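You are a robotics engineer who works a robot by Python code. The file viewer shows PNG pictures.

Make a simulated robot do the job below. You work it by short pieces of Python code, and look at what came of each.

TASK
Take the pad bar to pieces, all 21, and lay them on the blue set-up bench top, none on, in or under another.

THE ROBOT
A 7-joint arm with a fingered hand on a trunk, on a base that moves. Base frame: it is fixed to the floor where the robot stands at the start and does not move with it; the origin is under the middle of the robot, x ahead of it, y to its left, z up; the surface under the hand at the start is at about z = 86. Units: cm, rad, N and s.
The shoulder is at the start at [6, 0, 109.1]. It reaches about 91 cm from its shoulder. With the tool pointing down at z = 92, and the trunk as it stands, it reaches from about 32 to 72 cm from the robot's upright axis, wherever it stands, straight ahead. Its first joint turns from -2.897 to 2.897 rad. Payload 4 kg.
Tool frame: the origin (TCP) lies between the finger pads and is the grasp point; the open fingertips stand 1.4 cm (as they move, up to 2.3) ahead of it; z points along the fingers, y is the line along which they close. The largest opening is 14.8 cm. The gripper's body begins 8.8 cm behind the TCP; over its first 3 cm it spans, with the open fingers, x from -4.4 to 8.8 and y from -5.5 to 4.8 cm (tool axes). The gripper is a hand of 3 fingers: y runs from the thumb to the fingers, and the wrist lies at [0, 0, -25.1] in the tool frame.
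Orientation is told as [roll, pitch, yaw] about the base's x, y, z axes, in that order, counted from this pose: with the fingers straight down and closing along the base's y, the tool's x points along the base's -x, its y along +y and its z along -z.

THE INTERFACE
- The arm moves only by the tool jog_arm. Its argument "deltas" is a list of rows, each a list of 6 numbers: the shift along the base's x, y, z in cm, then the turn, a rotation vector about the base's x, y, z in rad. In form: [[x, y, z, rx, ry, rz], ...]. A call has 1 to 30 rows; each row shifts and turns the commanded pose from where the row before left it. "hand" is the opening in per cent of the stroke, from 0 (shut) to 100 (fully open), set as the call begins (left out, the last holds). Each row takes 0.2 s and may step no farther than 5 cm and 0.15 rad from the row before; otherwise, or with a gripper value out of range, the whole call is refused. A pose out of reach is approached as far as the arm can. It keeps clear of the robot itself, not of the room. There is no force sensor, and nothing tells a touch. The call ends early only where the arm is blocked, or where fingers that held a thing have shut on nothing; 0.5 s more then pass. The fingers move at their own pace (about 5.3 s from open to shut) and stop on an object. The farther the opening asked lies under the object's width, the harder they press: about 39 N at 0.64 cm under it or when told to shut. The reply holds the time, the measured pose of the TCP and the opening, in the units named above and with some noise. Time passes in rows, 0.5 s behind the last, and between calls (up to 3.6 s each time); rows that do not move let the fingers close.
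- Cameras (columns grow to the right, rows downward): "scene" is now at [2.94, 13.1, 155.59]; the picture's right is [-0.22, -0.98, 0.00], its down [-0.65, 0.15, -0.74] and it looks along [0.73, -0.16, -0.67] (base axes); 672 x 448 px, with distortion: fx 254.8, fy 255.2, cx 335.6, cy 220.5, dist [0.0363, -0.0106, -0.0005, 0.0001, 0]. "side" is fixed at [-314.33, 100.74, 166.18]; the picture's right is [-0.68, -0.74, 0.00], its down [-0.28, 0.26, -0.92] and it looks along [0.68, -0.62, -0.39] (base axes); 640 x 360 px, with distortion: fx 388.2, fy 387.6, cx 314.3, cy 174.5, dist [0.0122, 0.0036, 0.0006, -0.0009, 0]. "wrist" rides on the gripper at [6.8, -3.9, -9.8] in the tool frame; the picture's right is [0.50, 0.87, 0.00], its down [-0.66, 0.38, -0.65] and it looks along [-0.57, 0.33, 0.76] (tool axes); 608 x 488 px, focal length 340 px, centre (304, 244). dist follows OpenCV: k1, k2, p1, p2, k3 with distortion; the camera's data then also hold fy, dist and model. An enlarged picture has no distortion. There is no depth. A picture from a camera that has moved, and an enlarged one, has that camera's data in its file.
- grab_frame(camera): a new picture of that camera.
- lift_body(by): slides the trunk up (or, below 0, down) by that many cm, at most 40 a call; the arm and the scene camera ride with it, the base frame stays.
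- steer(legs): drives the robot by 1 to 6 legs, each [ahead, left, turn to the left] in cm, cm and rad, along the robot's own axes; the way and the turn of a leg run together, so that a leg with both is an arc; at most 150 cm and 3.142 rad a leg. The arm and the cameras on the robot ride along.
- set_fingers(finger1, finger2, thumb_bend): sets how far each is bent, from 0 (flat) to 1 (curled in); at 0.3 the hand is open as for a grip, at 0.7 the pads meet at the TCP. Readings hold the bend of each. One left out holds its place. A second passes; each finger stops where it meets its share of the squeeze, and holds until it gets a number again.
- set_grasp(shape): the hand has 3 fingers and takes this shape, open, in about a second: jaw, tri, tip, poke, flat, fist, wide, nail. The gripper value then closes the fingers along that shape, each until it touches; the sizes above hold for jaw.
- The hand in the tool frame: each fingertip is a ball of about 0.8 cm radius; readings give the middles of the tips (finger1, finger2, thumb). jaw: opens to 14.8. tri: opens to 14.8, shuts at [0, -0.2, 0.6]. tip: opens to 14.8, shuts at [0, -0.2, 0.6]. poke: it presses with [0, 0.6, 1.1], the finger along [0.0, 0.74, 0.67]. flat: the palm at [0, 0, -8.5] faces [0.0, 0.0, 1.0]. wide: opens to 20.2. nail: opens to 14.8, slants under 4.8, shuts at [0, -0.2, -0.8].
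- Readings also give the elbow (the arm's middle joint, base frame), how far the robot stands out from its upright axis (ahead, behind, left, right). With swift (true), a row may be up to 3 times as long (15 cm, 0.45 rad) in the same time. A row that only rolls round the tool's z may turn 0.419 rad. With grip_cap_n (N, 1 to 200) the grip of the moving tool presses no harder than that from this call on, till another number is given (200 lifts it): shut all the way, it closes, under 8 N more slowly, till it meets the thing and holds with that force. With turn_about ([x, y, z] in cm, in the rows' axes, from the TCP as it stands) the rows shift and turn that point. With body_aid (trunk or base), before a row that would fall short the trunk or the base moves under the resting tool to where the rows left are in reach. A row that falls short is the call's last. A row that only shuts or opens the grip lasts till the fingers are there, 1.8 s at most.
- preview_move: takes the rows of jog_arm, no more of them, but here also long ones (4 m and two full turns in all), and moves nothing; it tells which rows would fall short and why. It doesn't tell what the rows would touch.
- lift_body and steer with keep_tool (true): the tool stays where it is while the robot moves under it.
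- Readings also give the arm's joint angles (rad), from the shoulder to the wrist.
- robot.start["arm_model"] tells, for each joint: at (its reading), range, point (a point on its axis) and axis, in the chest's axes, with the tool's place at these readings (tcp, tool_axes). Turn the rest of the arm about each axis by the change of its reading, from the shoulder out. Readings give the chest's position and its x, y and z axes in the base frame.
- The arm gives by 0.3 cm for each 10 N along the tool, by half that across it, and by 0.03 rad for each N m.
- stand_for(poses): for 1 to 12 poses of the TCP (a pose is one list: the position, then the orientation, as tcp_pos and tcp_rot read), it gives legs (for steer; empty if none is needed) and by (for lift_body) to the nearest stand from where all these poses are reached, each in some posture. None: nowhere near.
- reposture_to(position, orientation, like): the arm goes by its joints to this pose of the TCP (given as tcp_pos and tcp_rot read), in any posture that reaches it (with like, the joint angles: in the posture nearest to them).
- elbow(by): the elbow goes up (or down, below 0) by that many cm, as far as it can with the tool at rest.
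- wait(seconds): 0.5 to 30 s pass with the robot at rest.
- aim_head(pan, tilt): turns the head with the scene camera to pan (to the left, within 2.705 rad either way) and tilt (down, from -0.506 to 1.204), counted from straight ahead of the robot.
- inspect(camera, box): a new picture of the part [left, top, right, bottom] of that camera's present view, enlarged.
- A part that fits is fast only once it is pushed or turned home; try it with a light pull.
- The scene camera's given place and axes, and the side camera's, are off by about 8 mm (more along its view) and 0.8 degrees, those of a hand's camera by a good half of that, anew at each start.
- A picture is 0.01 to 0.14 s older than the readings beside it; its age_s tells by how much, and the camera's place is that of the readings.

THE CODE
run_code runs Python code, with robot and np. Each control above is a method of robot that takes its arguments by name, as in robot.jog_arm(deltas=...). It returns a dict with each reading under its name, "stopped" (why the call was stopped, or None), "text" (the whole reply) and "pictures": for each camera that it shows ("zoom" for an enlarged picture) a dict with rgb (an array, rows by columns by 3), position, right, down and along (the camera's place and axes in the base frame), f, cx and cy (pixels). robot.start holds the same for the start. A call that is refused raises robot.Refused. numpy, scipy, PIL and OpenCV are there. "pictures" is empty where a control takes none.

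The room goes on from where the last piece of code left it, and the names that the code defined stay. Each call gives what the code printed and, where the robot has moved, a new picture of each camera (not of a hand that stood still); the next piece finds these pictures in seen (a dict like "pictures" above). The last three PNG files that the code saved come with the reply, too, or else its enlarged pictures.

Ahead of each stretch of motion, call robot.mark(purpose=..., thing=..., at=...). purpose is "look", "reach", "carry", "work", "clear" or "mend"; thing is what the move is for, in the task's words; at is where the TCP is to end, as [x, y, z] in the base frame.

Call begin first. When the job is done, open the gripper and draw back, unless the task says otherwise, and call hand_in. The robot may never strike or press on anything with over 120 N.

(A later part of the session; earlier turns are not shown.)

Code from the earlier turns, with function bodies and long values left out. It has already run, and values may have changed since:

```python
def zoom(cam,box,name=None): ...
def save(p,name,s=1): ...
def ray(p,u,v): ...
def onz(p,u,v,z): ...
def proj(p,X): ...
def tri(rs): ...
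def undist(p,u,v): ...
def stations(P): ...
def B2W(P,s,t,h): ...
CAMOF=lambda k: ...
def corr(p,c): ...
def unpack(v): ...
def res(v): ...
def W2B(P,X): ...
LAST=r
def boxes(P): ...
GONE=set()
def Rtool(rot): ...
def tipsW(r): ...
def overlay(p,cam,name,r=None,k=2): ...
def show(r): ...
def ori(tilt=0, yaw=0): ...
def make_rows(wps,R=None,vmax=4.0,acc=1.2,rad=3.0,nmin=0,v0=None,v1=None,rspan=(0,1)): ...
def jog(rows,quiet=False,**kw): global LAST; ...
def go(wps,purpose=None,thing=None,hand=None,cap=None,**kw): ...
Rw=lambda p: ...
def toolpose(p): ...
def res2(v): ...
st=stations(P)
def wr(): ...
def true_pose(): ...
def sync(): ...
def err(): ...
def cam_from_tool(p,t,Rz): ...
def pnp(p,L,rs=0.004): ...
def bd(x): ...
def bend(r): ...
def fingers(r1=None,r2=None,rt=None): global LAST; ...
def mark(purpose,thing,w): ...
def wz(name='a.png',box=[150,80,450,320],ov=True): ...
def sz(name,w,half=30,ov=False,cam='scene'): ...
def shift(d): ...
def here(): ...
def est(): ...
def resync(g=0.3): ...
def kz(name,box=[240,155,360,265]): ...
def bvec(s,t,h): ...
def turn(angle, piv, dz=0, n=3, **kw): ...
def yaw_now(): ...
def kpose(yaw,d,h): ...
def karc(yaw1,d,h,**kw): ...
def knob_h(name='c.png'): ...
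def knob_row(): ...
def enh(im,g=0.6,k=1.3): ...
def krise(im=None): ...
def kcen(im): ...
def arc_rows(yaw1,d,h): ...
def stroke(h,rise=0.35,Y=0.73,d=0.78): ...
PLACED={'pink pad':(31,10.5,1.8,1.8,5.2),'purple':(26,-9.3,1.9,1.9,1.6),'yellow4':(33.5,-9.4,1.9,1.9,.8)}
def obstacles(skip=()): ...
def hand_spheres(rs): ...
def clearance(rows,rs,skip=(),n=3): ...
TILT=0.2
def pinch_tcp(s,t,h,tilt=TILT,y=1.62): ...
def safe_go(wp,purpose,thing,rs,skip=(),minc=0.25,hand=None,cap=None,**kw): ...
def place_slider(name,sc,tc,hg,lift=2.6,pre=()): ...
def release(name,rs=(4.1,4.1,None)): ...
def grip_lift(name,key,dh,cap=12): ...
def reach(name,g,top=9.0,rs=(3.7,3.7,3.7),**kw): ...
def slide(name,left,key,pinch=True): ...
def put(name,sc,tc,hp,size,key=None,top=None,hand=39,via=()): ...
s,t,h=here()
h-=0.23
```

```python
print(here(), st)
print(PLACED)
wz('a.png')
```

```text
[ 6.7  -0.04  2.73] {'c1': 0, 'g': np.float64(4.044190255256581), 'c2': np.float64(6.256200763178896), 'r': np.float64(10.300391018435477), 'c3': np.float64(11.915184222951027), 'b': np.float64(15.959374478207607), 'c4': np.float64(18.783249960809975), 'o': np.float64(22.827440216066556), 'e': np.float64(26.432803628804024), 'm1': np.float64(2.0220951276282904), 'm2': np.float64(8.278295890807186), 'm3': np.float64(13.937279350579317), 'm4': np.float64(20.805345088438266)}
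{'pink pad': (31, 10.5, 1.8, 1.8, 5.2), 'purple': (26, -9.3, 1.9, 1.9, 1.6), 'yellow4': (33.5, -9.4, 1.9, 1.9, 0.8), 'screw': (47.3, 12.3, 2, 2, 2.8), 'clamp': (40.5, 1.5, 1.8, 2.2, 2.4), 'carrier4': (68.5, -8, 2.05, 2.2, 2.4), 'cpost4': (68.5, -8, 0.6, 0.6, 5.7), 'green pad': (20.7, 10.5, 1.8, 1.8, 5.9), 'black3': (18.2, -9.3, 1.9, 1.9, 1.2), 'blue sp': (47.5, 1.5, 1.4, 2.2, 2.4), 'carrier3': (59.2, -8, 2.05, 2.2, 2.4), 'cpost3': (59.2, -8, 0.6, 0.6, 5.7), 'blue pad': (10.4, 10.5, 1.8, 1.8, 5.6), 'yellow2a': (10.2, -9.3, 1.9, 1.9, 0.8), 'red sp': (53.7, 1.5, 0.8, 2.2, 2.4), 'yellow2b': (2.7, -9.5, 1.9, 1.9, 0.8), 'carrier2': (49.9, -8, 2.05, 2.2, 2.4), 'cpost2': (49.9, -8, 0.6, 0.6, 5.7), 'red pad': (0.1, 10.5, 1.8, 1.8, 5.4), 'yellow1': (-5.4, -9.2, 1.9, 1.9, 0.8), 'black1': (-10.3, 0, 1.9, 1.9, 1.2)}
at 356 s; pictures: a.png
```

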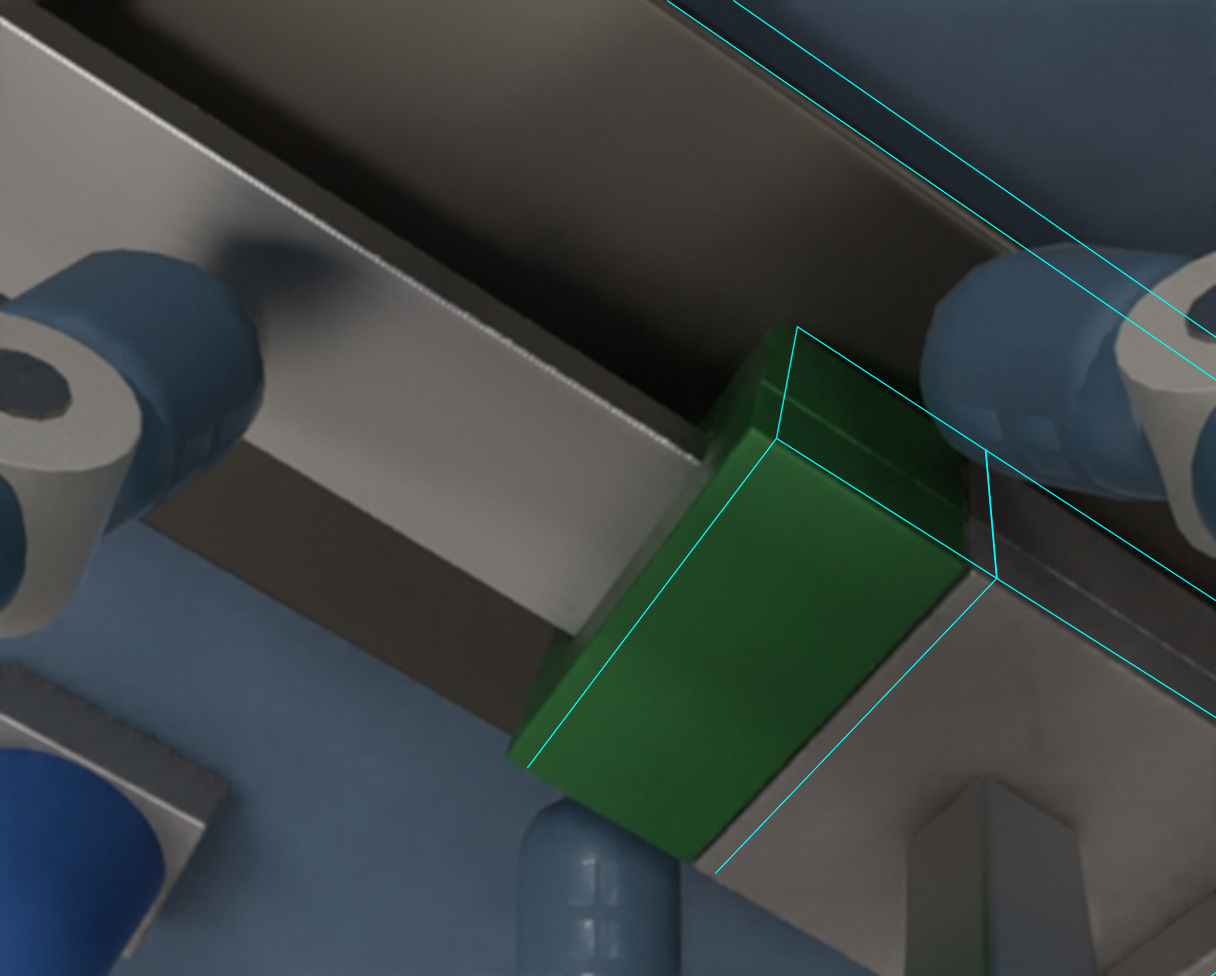

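```python
hg=slide('green spacer',st['g'],'g'); wz('a.png'); print(LAST['bend'], here())
```

```text
t=357.1 stop=None tcpB=[ 6.55 -0.25  2.77] cmdB=[ 6.7  -0.04  2.73] rot=[-0.204, -0.004, 0.155] w=4.61 bend=[0.57, 0.58, 0.53]
   tips=[[2.82, 1.5, 0.79], [-2.73, 1.4, 0.69], [0.04, -4.07, 0.61]] tipsB=[[5.25, -3.07, 1.68], [5.3, 2.48, 1.82], [10.66, -0.27, 2.99]] q=[-0.77, 0.663, -0.195, 1.644, -0.08, 0.934, -1.063]
work green spacer 17 [(0.45, 'c1'), (0.62, 'rail'), (0.92, 'plate')] every row is in reach
t=360.8 stop=None tcpB=[31.11 -0.15  2.76] cmdB=[31.15 -0.    2.77] rot=[-0.202, -0.004, 0.155] w=4.76 bend=[0.57, 0.57, 0.53]
   tips=[[2.87, 1.67, 0.67], [-2.67, 1.61, 0.69], [0.04, -4.07, 0.61]] tipsB=[[29.63, -3.03, 1.75], [29.66, 2.51, 1.77], [35.22, -0.17, 2.98]] q=[-0.319, 0.539, -0.255, 1.88, -0.108, 0.726, -1.545]
    ["joints allow a turn about the tool's z of: [5.585, -2.269]"]
   est [0.05 0.06 0.05]
[0.57, 0.57, 0.53] [31.15 -0.    2.77]
at 361 s; pictures: scene, wrist, side, a.png
```

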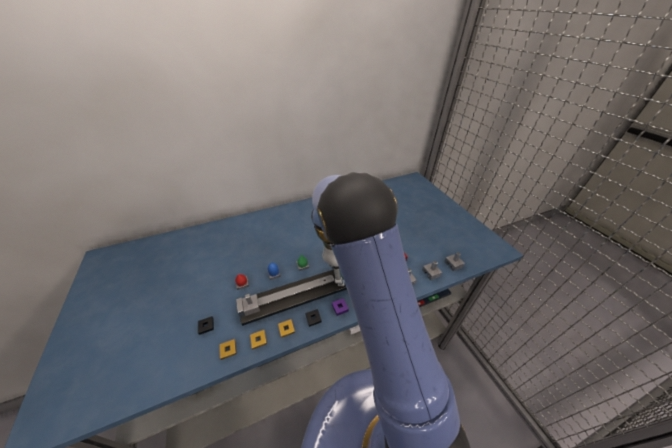

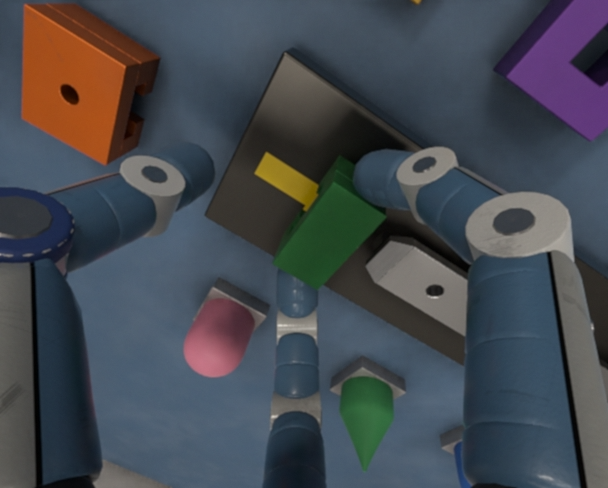

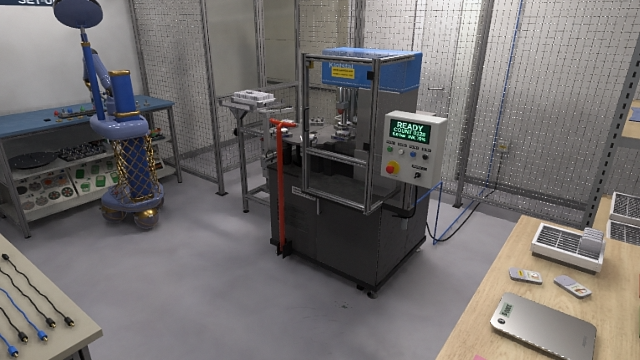

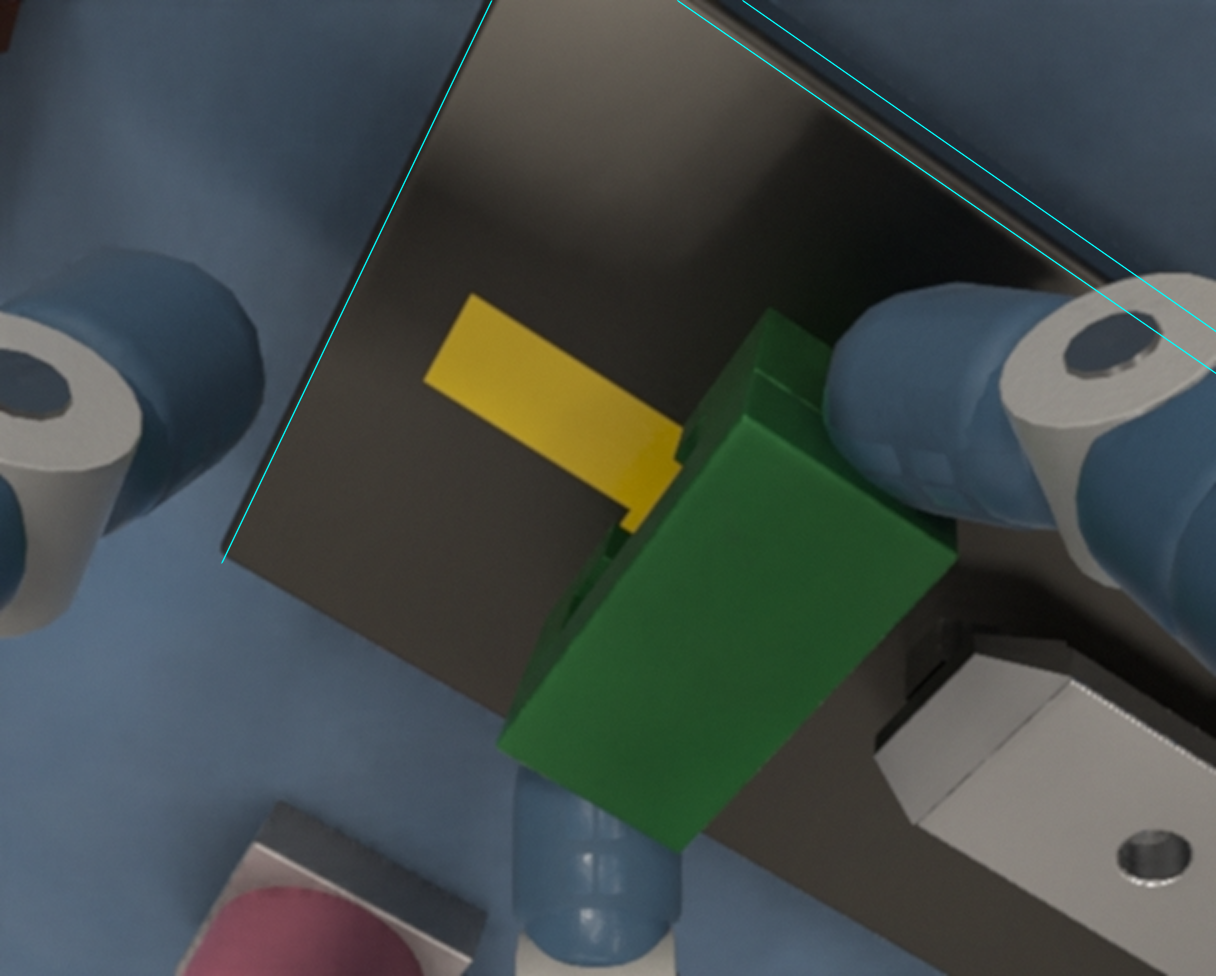

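```python
place_slider('green spacer',60,1.5,hg,lift=2.6); wz('a.png')
```

```text
carry green spacer 17 [(1.07, 'plate'), (1.8, 'rail'), (2.23, 'carrier3')] every row is in reach
t=364.7 stop=None tcpB=[61.37  1.39  1.38] cmdB=[61.46  1.5   1.25] rot=[-0.204, -0.004, 0.155] w=4.76 bend=[0.57, 0.57, 0.53]
   tips=[[2.87, 1.67, 0.67], [-2.67, 1.61, 0.69], [0.04, -4.07, 0.61]] tipsB=[[59.89, -1.49, 0.37], [59.92, 4.05, 0.39], [65.48, 1.37, 1.6]] q=[0.307, 0.843, -0.243, 1.358, 0.021, 0.834, -2.196]
    ["joints allow a turn about the tool's z of: [5.76, -1.396]"]
   est [61.46  1.54  1.3 ] off by [-0.    0.04  0.05]
at 365 s; pictures: scene, wrist, side, a.png
```

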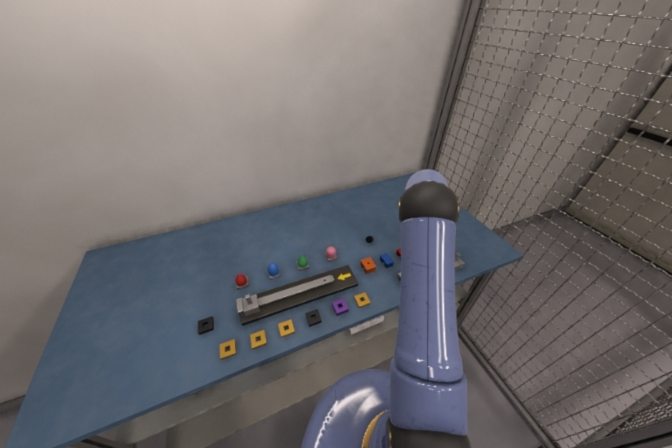

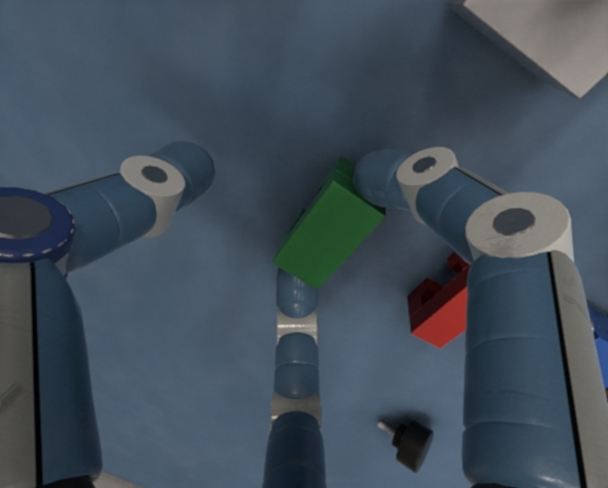

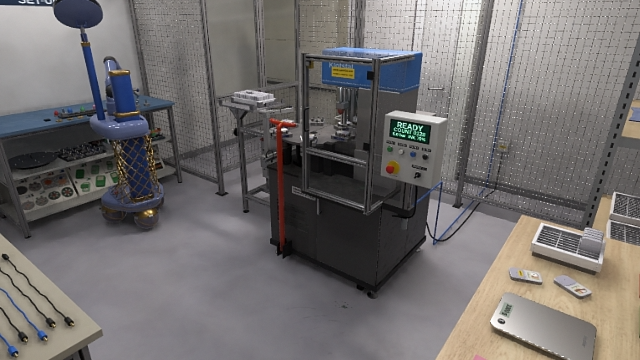

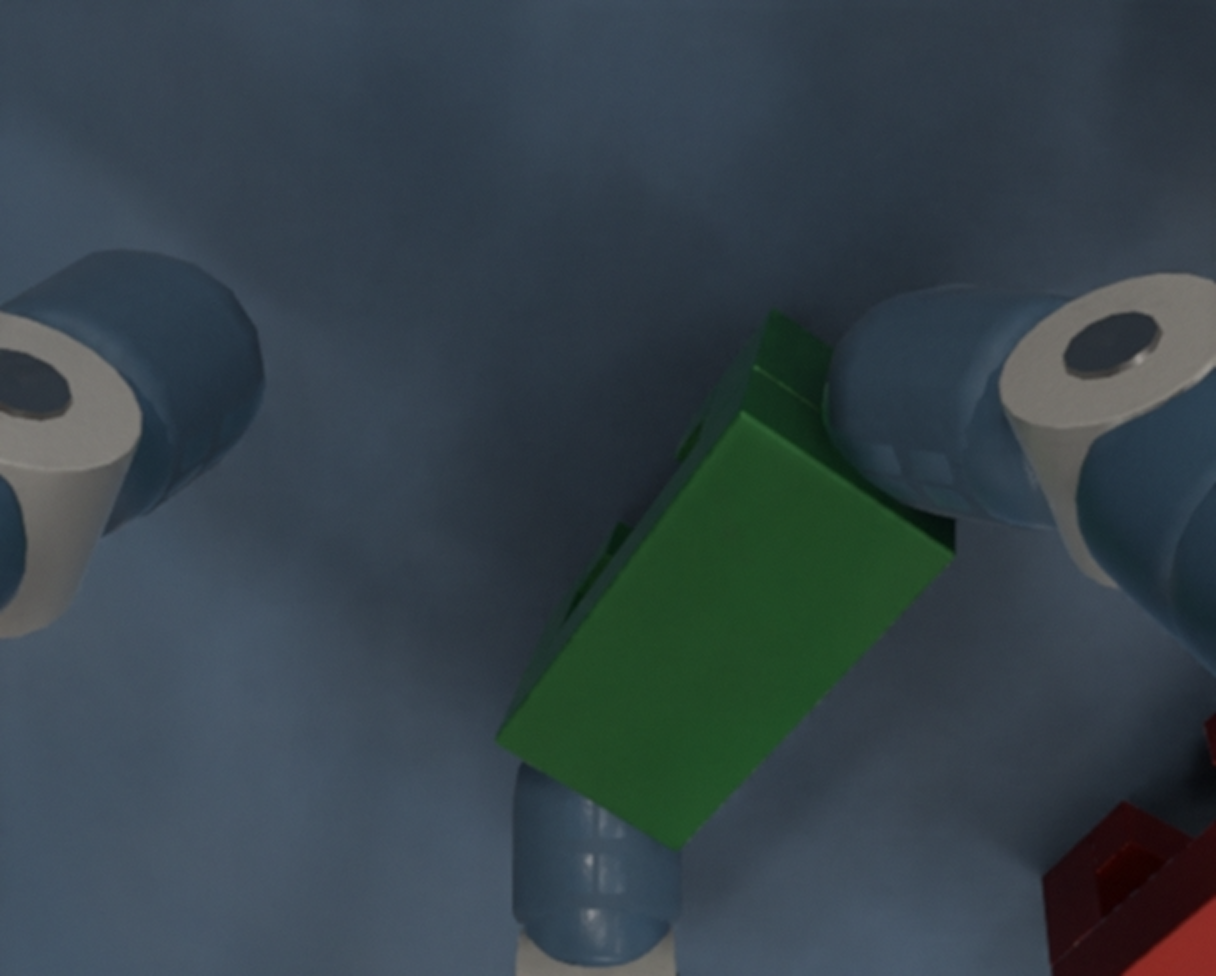

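```python
release('green spacer'); PLACED['green sp']=(60,1.5,1.1,2.2,2.4); wz('b.png')
reach('carrier',pinch_tcp(st['m1']+0.2,0,1.85),top=8.8,rs=(4.1,4.1,4.05),rad=2.5,minc=0.12,vmax=4.5)
```

```text
t=365.6 stop=None tcpB=[61.37  1.4   1.35] cmdB=[61.46  1.51  1.26] rot=[-0.204, -0.004, 0.155] w=5.53 bend=[0.52, 0.52, 0.53]
   tips=[[3.62, 2.09, 0.58], [-3.44, 2.14, 0.63], [0.04, -4.07, 0.61]] tipsB=[[59.46, -2.23, 0.34], [59.38, 4.83, 0.31], [65.48, 1.38, 1.57]] q=[0.307, 0.843, -0.243, 1.356, 0.021, 0.834, -2.196]
reach carrier 22 [(0.46, 'green sp'), (0.49, 'c1'), (0.7, 'rail')] every row is in reach
t=370.3 stop=None tcpB=[ 3.66 -0.06  2.84] cmdB=[ 3.68 -0.    2.81] rot=[-0.205, -0.002, 0.156] w=5.53 bend=[0.52, 0.52, 0.53]
   tips=[[3.62, 2.09, 0.58], [-3.44, 2.14, 0.63], [0.04, -4.07, 0.61]] tipsB=[[1.76, -3.69, 1.84], [1.67, 3.37, 1.79], [7.77, -0.07, 3.07]] q=[-0.761, 0.696, -0.12, 1.562, -0.124, 0.988, -0.986]
    ["joints allow a turn about the tool's z of: [4.712, -2.618]"]
   est [3.69 0.22 2.91] off by [0.01 0.22 0.1 ]
at 370 s; pictures: scene, wrist, side, b.png, c.png
```

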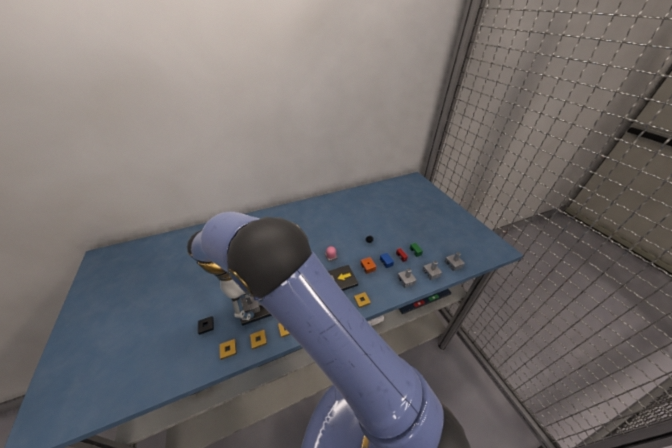

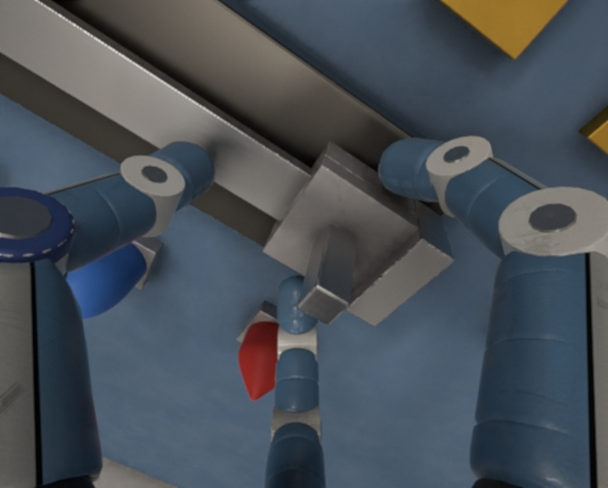

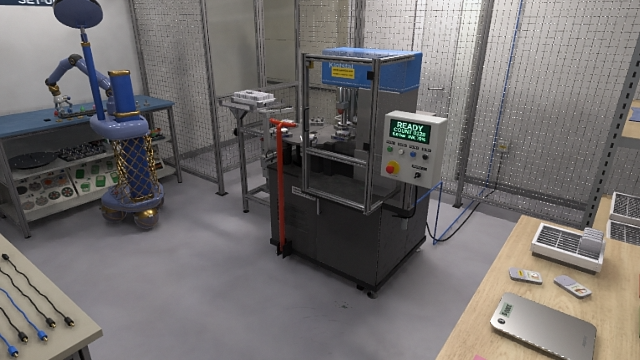

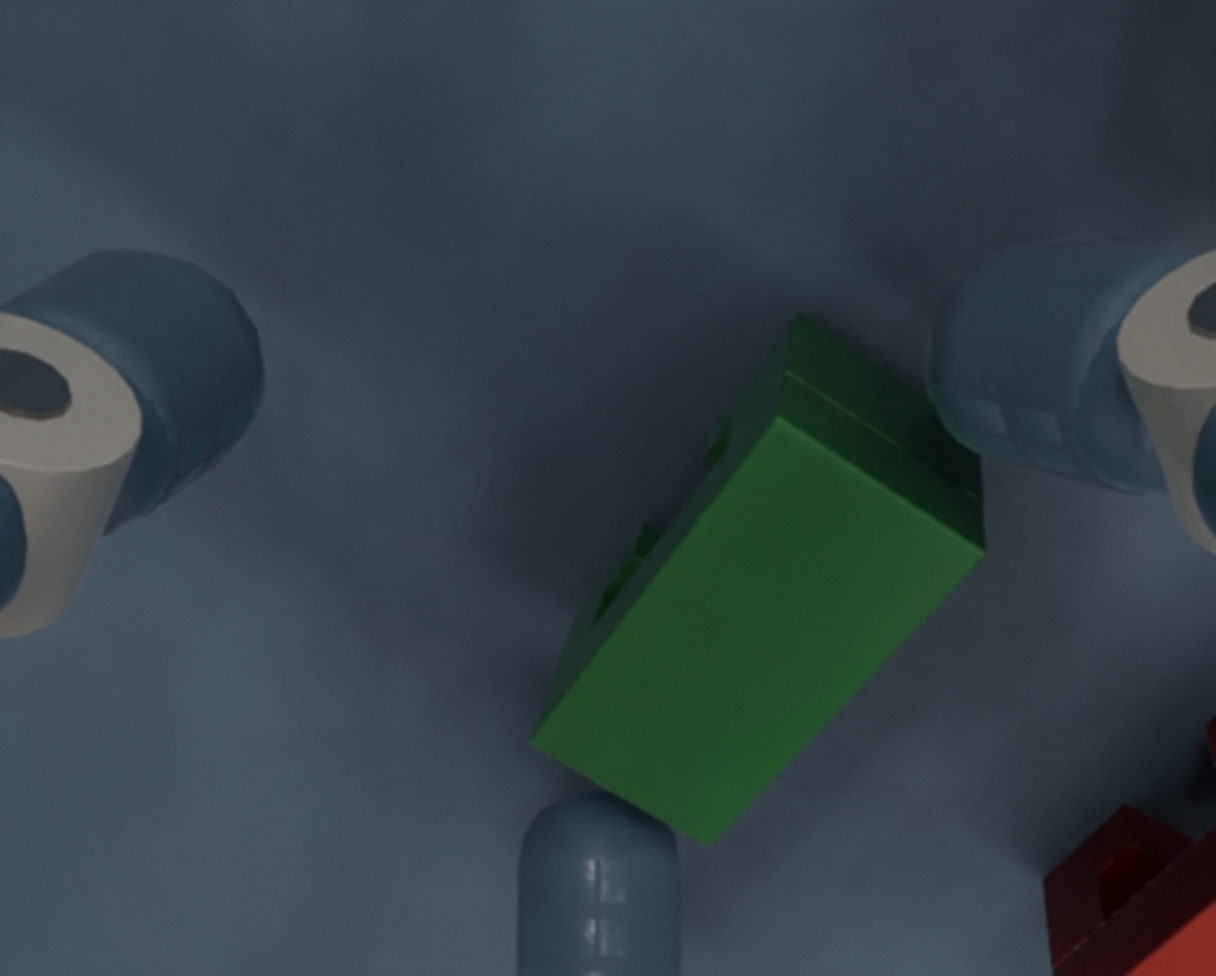

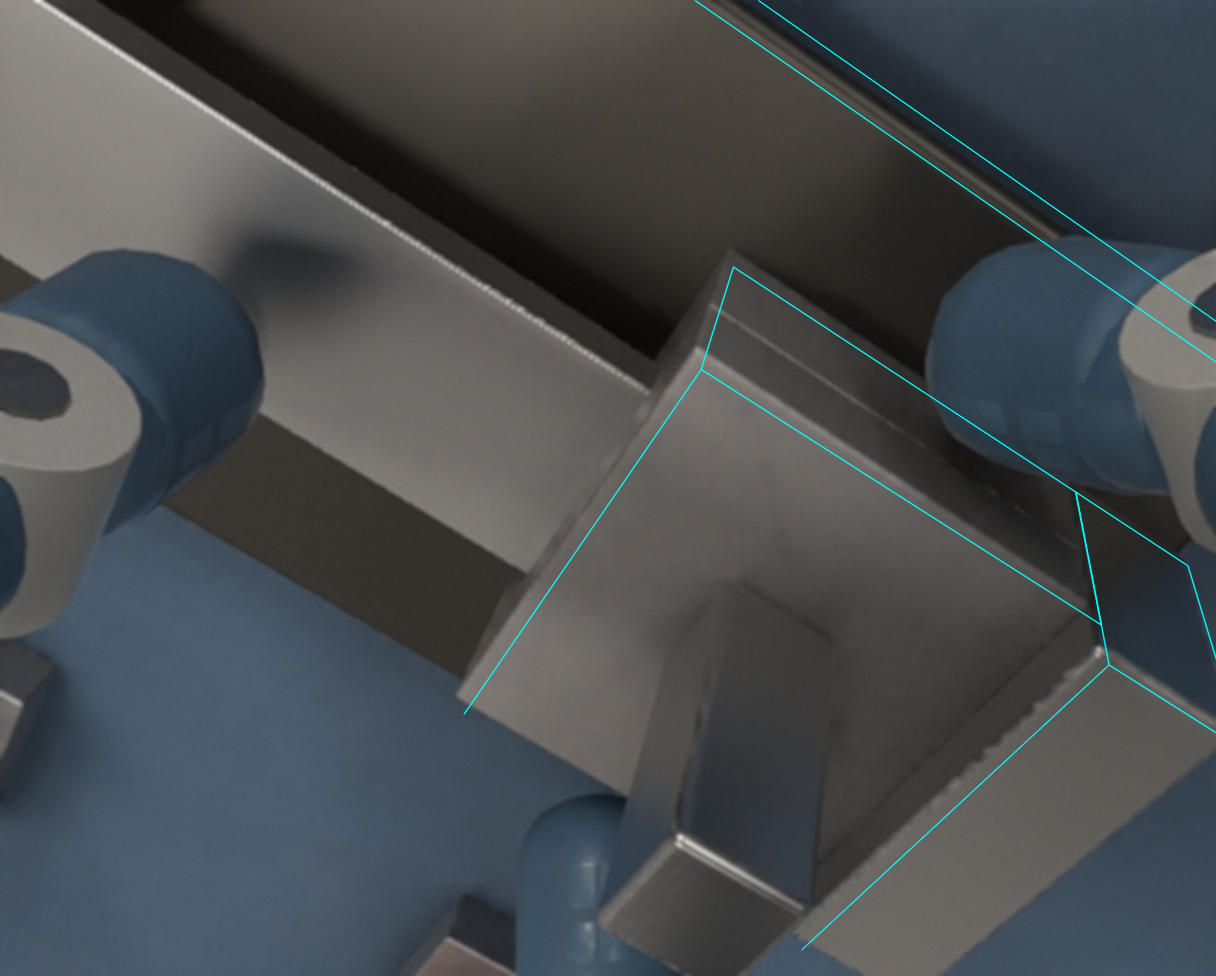

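```python
hg=slide('carrier',st['c1'],'c1'); wz('a.png'); print(LAST['bend'], here())
```

```text
t=371.6 stop=None tcpB=[3.63 0.06 2.81] cmdB=[3.68 0.06 2.84] rot=[-0.205, -0.004, 0.155] w=4.7 bend=[0.56, 0.58, 0.53]
   tips=[[3.05, 1.42, 0.72], [-2.59, 1.3, 0.69], [0.04, -4.07, 0.61]] tipsB=[[2.4, -3.0, 1.8], [2.48, 2.64, 1.88], [7.74, 0.04, 3.04]] q=[-0.761, 0.693, -0.12, 1.567, -0.124, 0.984, -0.986]
work carrier 19 [(0.74, 'rail'), (1.03, 'plate'), (1.11, 'stop')] every row is in reach
t=375.8 stop=None tcpB=[32.13 -0.24  2.9 ] cmdB=[32.18  0.    2.88] rot=[-0.204, -0.004, 0.155] w=4.73 bend=[0.56, 0.59, 0.53]
   tips=[[3.07, 1.26, 0.72], [-2.47, 1.41, 0.71], [0.04, -4.07, 0.61]] tipsB=[[31.06, -3.31, 1.92], [30.88, 2.23, 1.93], [36.24, -0.25, 3.12]] q=[-0.246, 0.531, -0.194, 1.883, -0.159, 0.724, -1.527]
    ["joints allow a turn about the tool's z of: [5.585, -2.094]"]
   est [ 0.11 -0.15  0.09]
[0.56, 0.59, 0.53] [32.18  0.    2.88]
at 376 s; pictures: scene, wrist, side, a.png
```

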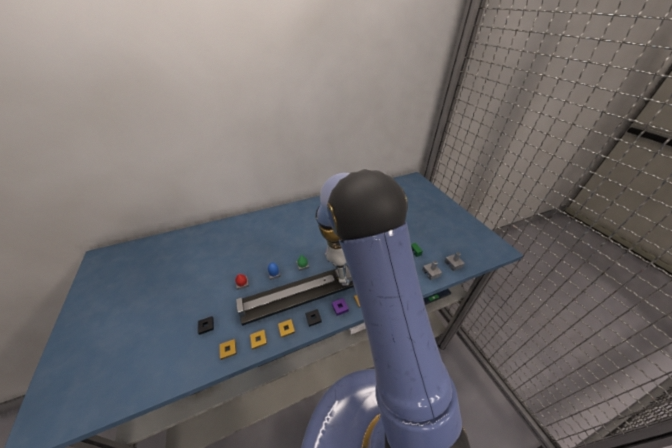

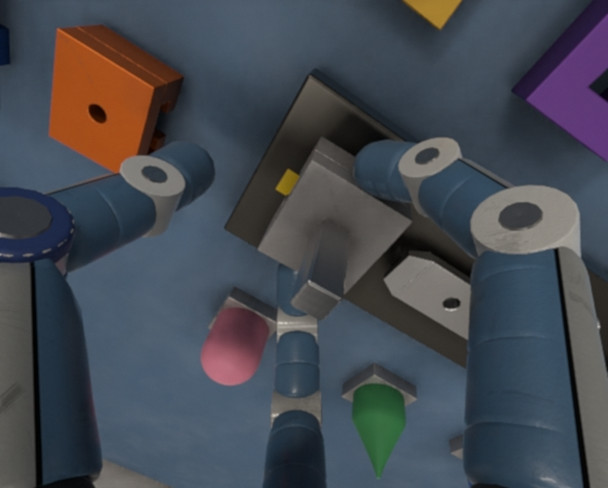

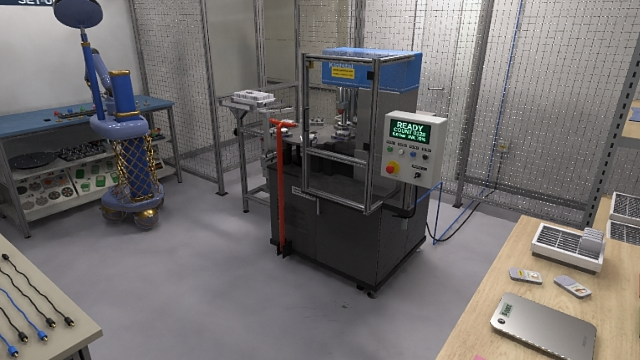

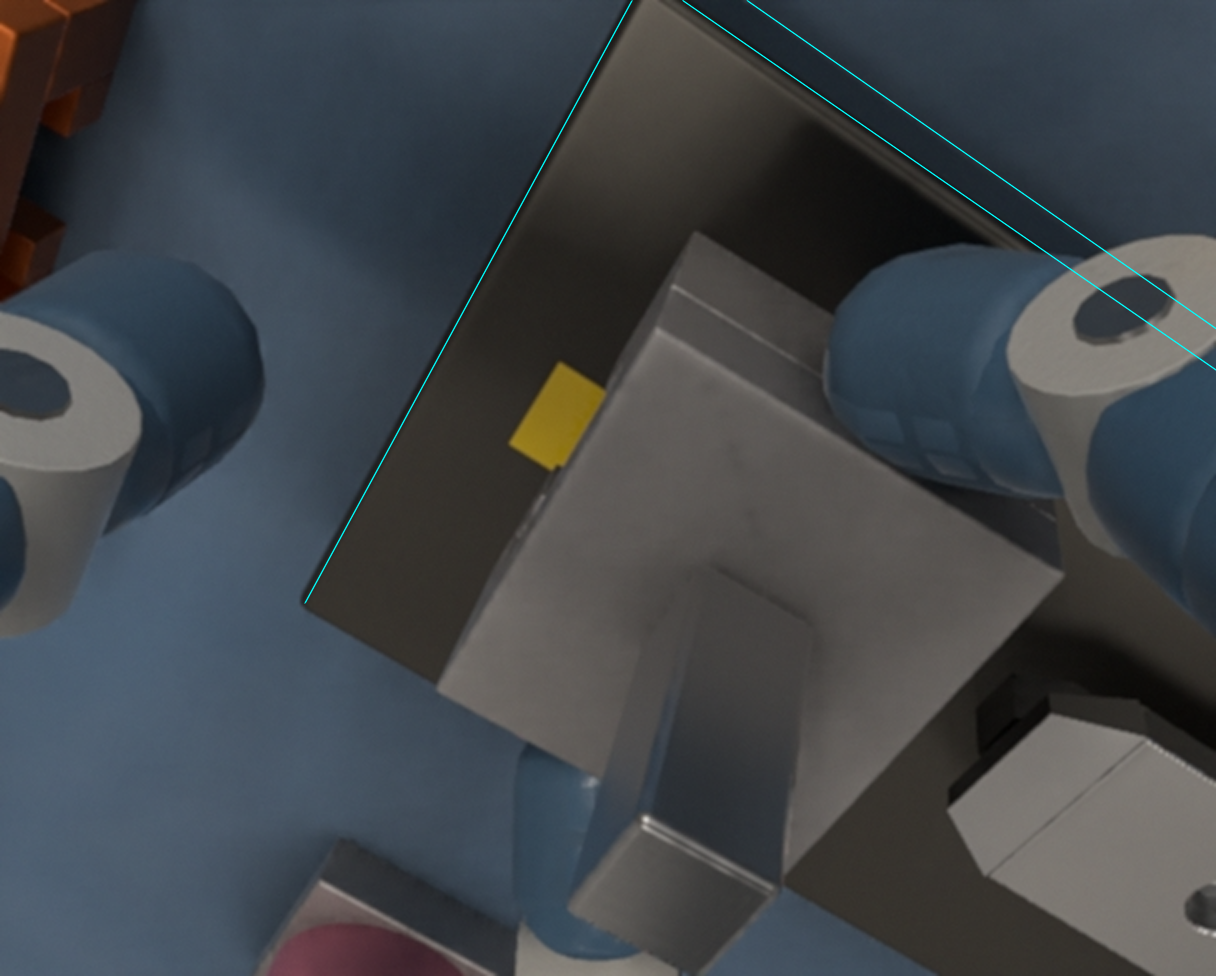

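```python
place_slider('carrier',40.7,-8,hg,lift=2.6); wz('a.png')
```

```text
carry carrier 12 [(0.8, 'carrier2'), (0.98, 'cpost2'), (1.18, 'plate')] every row is in reach
t=378.5 stop=None tcpB=[42.04 -8.2   1.37] cmdB=[42.16 -8.    1.36] rot=[-0.205, -0.003, 0.155] w=4.77 bend=[0.56, 0.58, 0.53]
   tips=[[3.01, 1.55, 0.67], [-2.57, 1.36, 0.71], [0.04, -4.07, 0.61]] tipsB=[[40.68, -11.21, 0.39], [40.84, -5.63, 0.4], [46.15, -8.21, 1.6]] q=[-0.047, 0.442, -0.264, 2.117, -0.159, 0.529, -1.777]
    ["joints allow a turn about the tool's z of: [5.934, -2.094]"]
   est [42.07 -7.98  1.39] off by [-0.09  0.02  0.03]
at 378 s; pictures: scene, wrist, side, a.png
```

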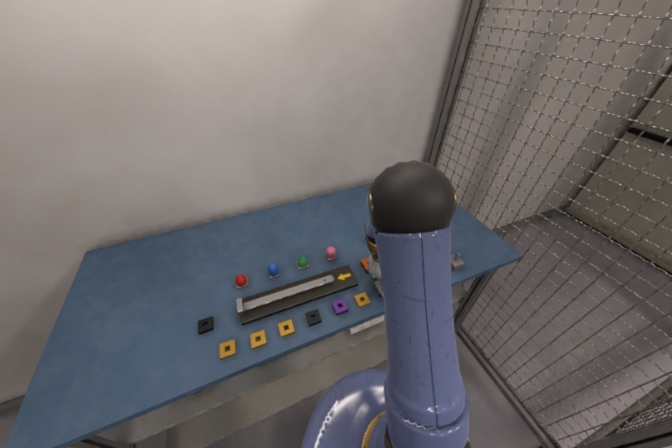

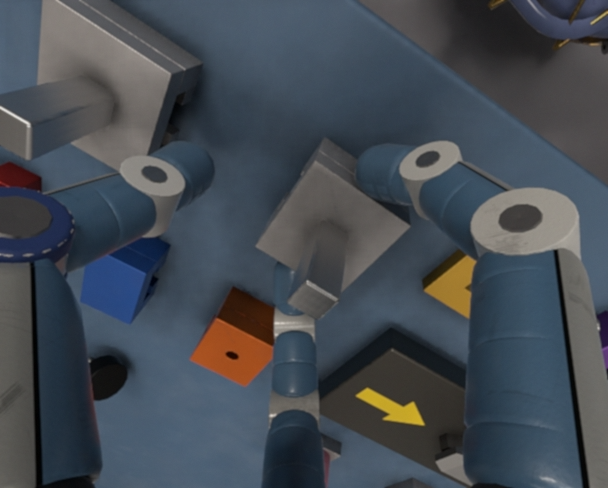

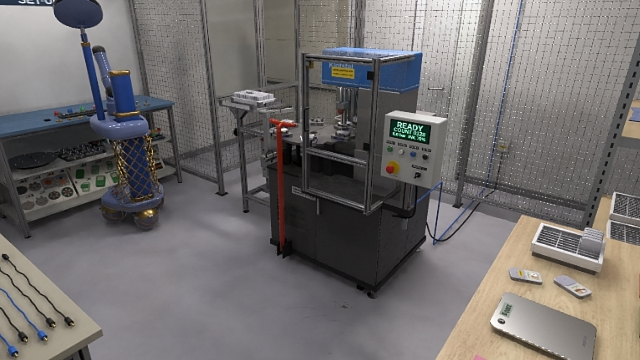

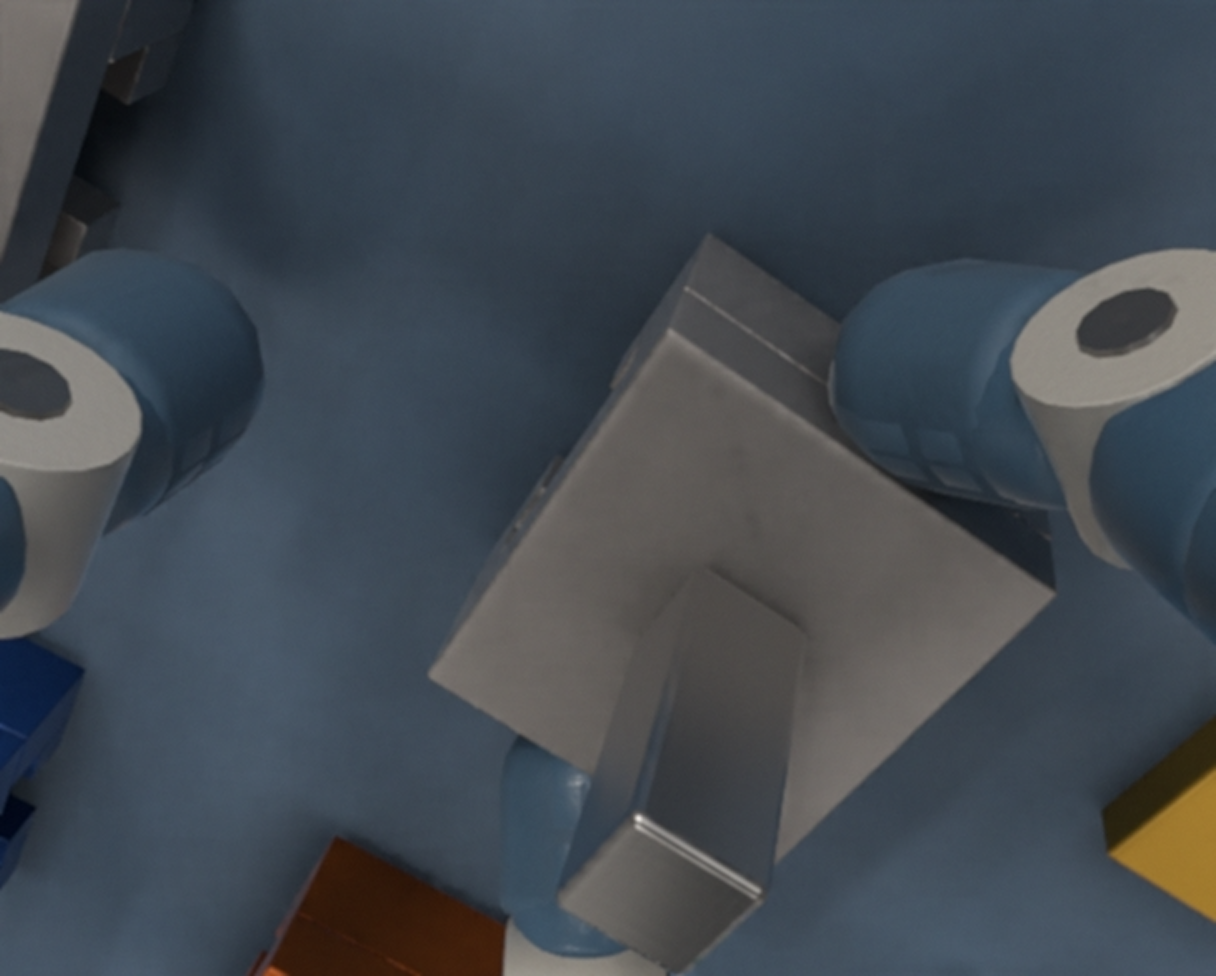

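```python
release('carrier'); PLACED['carrier1']=(40.7,-8,2.05,2.2,2.4); PLACED['cpost1']=(40.7,-8,0.6,0.6,5.7)
s,t,h=here()
safe_go([(s,t,9.0)],'clear','carrier',(4.1,4.1,4.05),minc=0.1,vmax=3.5,acc=1.0,v1=2.0)
go([(s+2,t-4,27)],'clear','carrier',hand=100,R=ori(0,0),vmax=3.0,acc=1.0)
```

```text
t=379.3 stop=None tcpB=[42.02 -8.18  1.35] cmdB=[42.13 -7.99  1.37] rot=[-0.205, -0.004, 0.155] w=5.49 bend=[0.52, 0.52, 0.53]
   tips=[[3.61, 1.97, 0.52], [-3.49, 2.02, 0.61], [0.04, -4.07, 0.61]] tipsB=[[40.22, -11.8, 0.42], [40.15, -4.7, 0.35], [46.13, -8.2, 1.58]] q=[-0.047, 0.443, -0.262, 2.117, -0.159, 0.529, -1.777]
clear carrier 5 [(0.47, 'carrier1'), (0.93, 'carrier2'), (1.08, 'cpost2')] every row is in reach
t=380.7 stop=None tcpB=[41.86 -8.02  9.1 ] cmdB=[42.13 -7.99  9.  ] rot=[-0.205, -0.004, 0.155] w=5.56 bend=[0.52, 0.52, 0.53]
   tips=[[3.67, 2.06, 0.59], [-3.57, 1.95, 0.53], [0.04, -4.07, 0.61]] tipsB=[[39.99, -11.7, 8.09], [40.04, -4.46, 8.2], [45.97, -8.04, 9.33]] q=[-0.054, 0.274, -0.258, 2.056, -0.178, 0.756, -1.792]
    ["joints allow a turn about the tool's z of: [5.934, -1.396]"]
t=383.2 stop=None tcpB=[ 43.89 -12.13  26.85] cmdB=[ 44.13 -11.99  27.  ] rot=[-0.007, 0.001, 0.153] w=14.7 bend=[0.3, 0.3, 0.31]
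   tips=[[7.08, 4.03, 0.49], [-7.0, 4.07, 0.6], [0.02, -8.16, 0.59]] tipsB=[[39.89, -19.22, 26.34], [39.79, -5.14, 26.21], [52.05, -12.12, 26.31]] q=[0.105, 0.051, -0.293, 1.726, 0.007, 1.363, -2.122]
    ["joints allow a turn about the tool's z of: [5.061, -0.873]"]
at 383 s; pictures: scene, wrist, side
```

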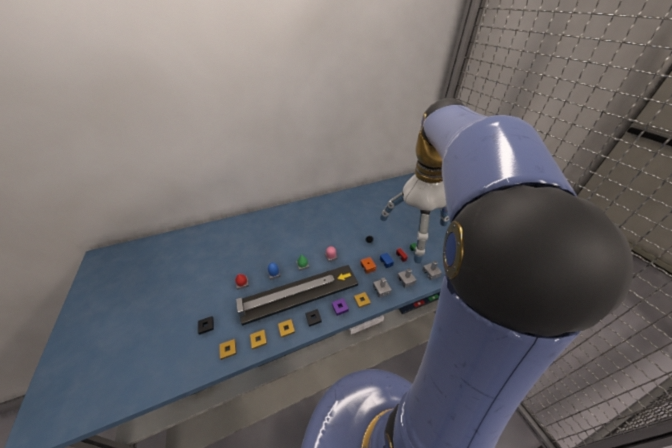

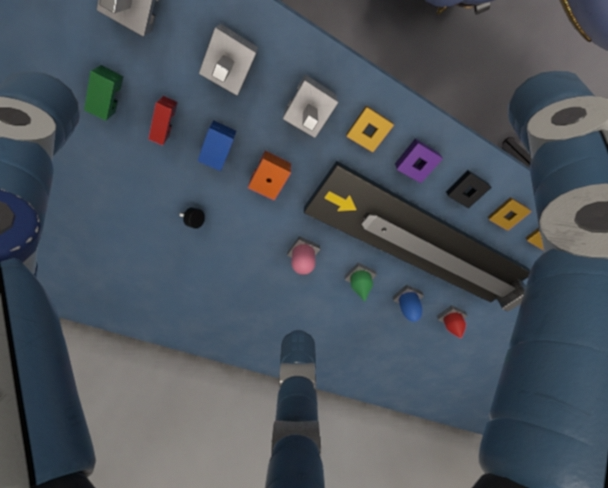

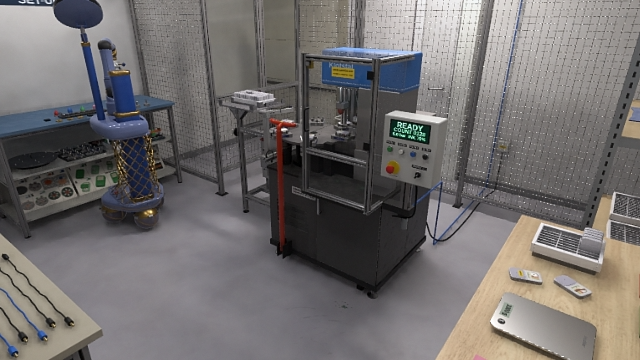

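```python
from PIL import Image
for n,(cam,box) in zip('abc',[('scene',[185,225,345,370]),('scene',[315,215,455,325]),('wrist',[280,90,560,350])]):
    r=robot.inspect(camera=cam,box=box); im=Image.fromarray(np.asarray(r['pictures']['zoom']['rgb']).astype('uint8'))
    im=im.resize((im.width*2,im.height*2),Image.LANCZOS); im.save(n+'.png')
```

```text
at 383 s; pictures: a.png, b.png, c.png
```

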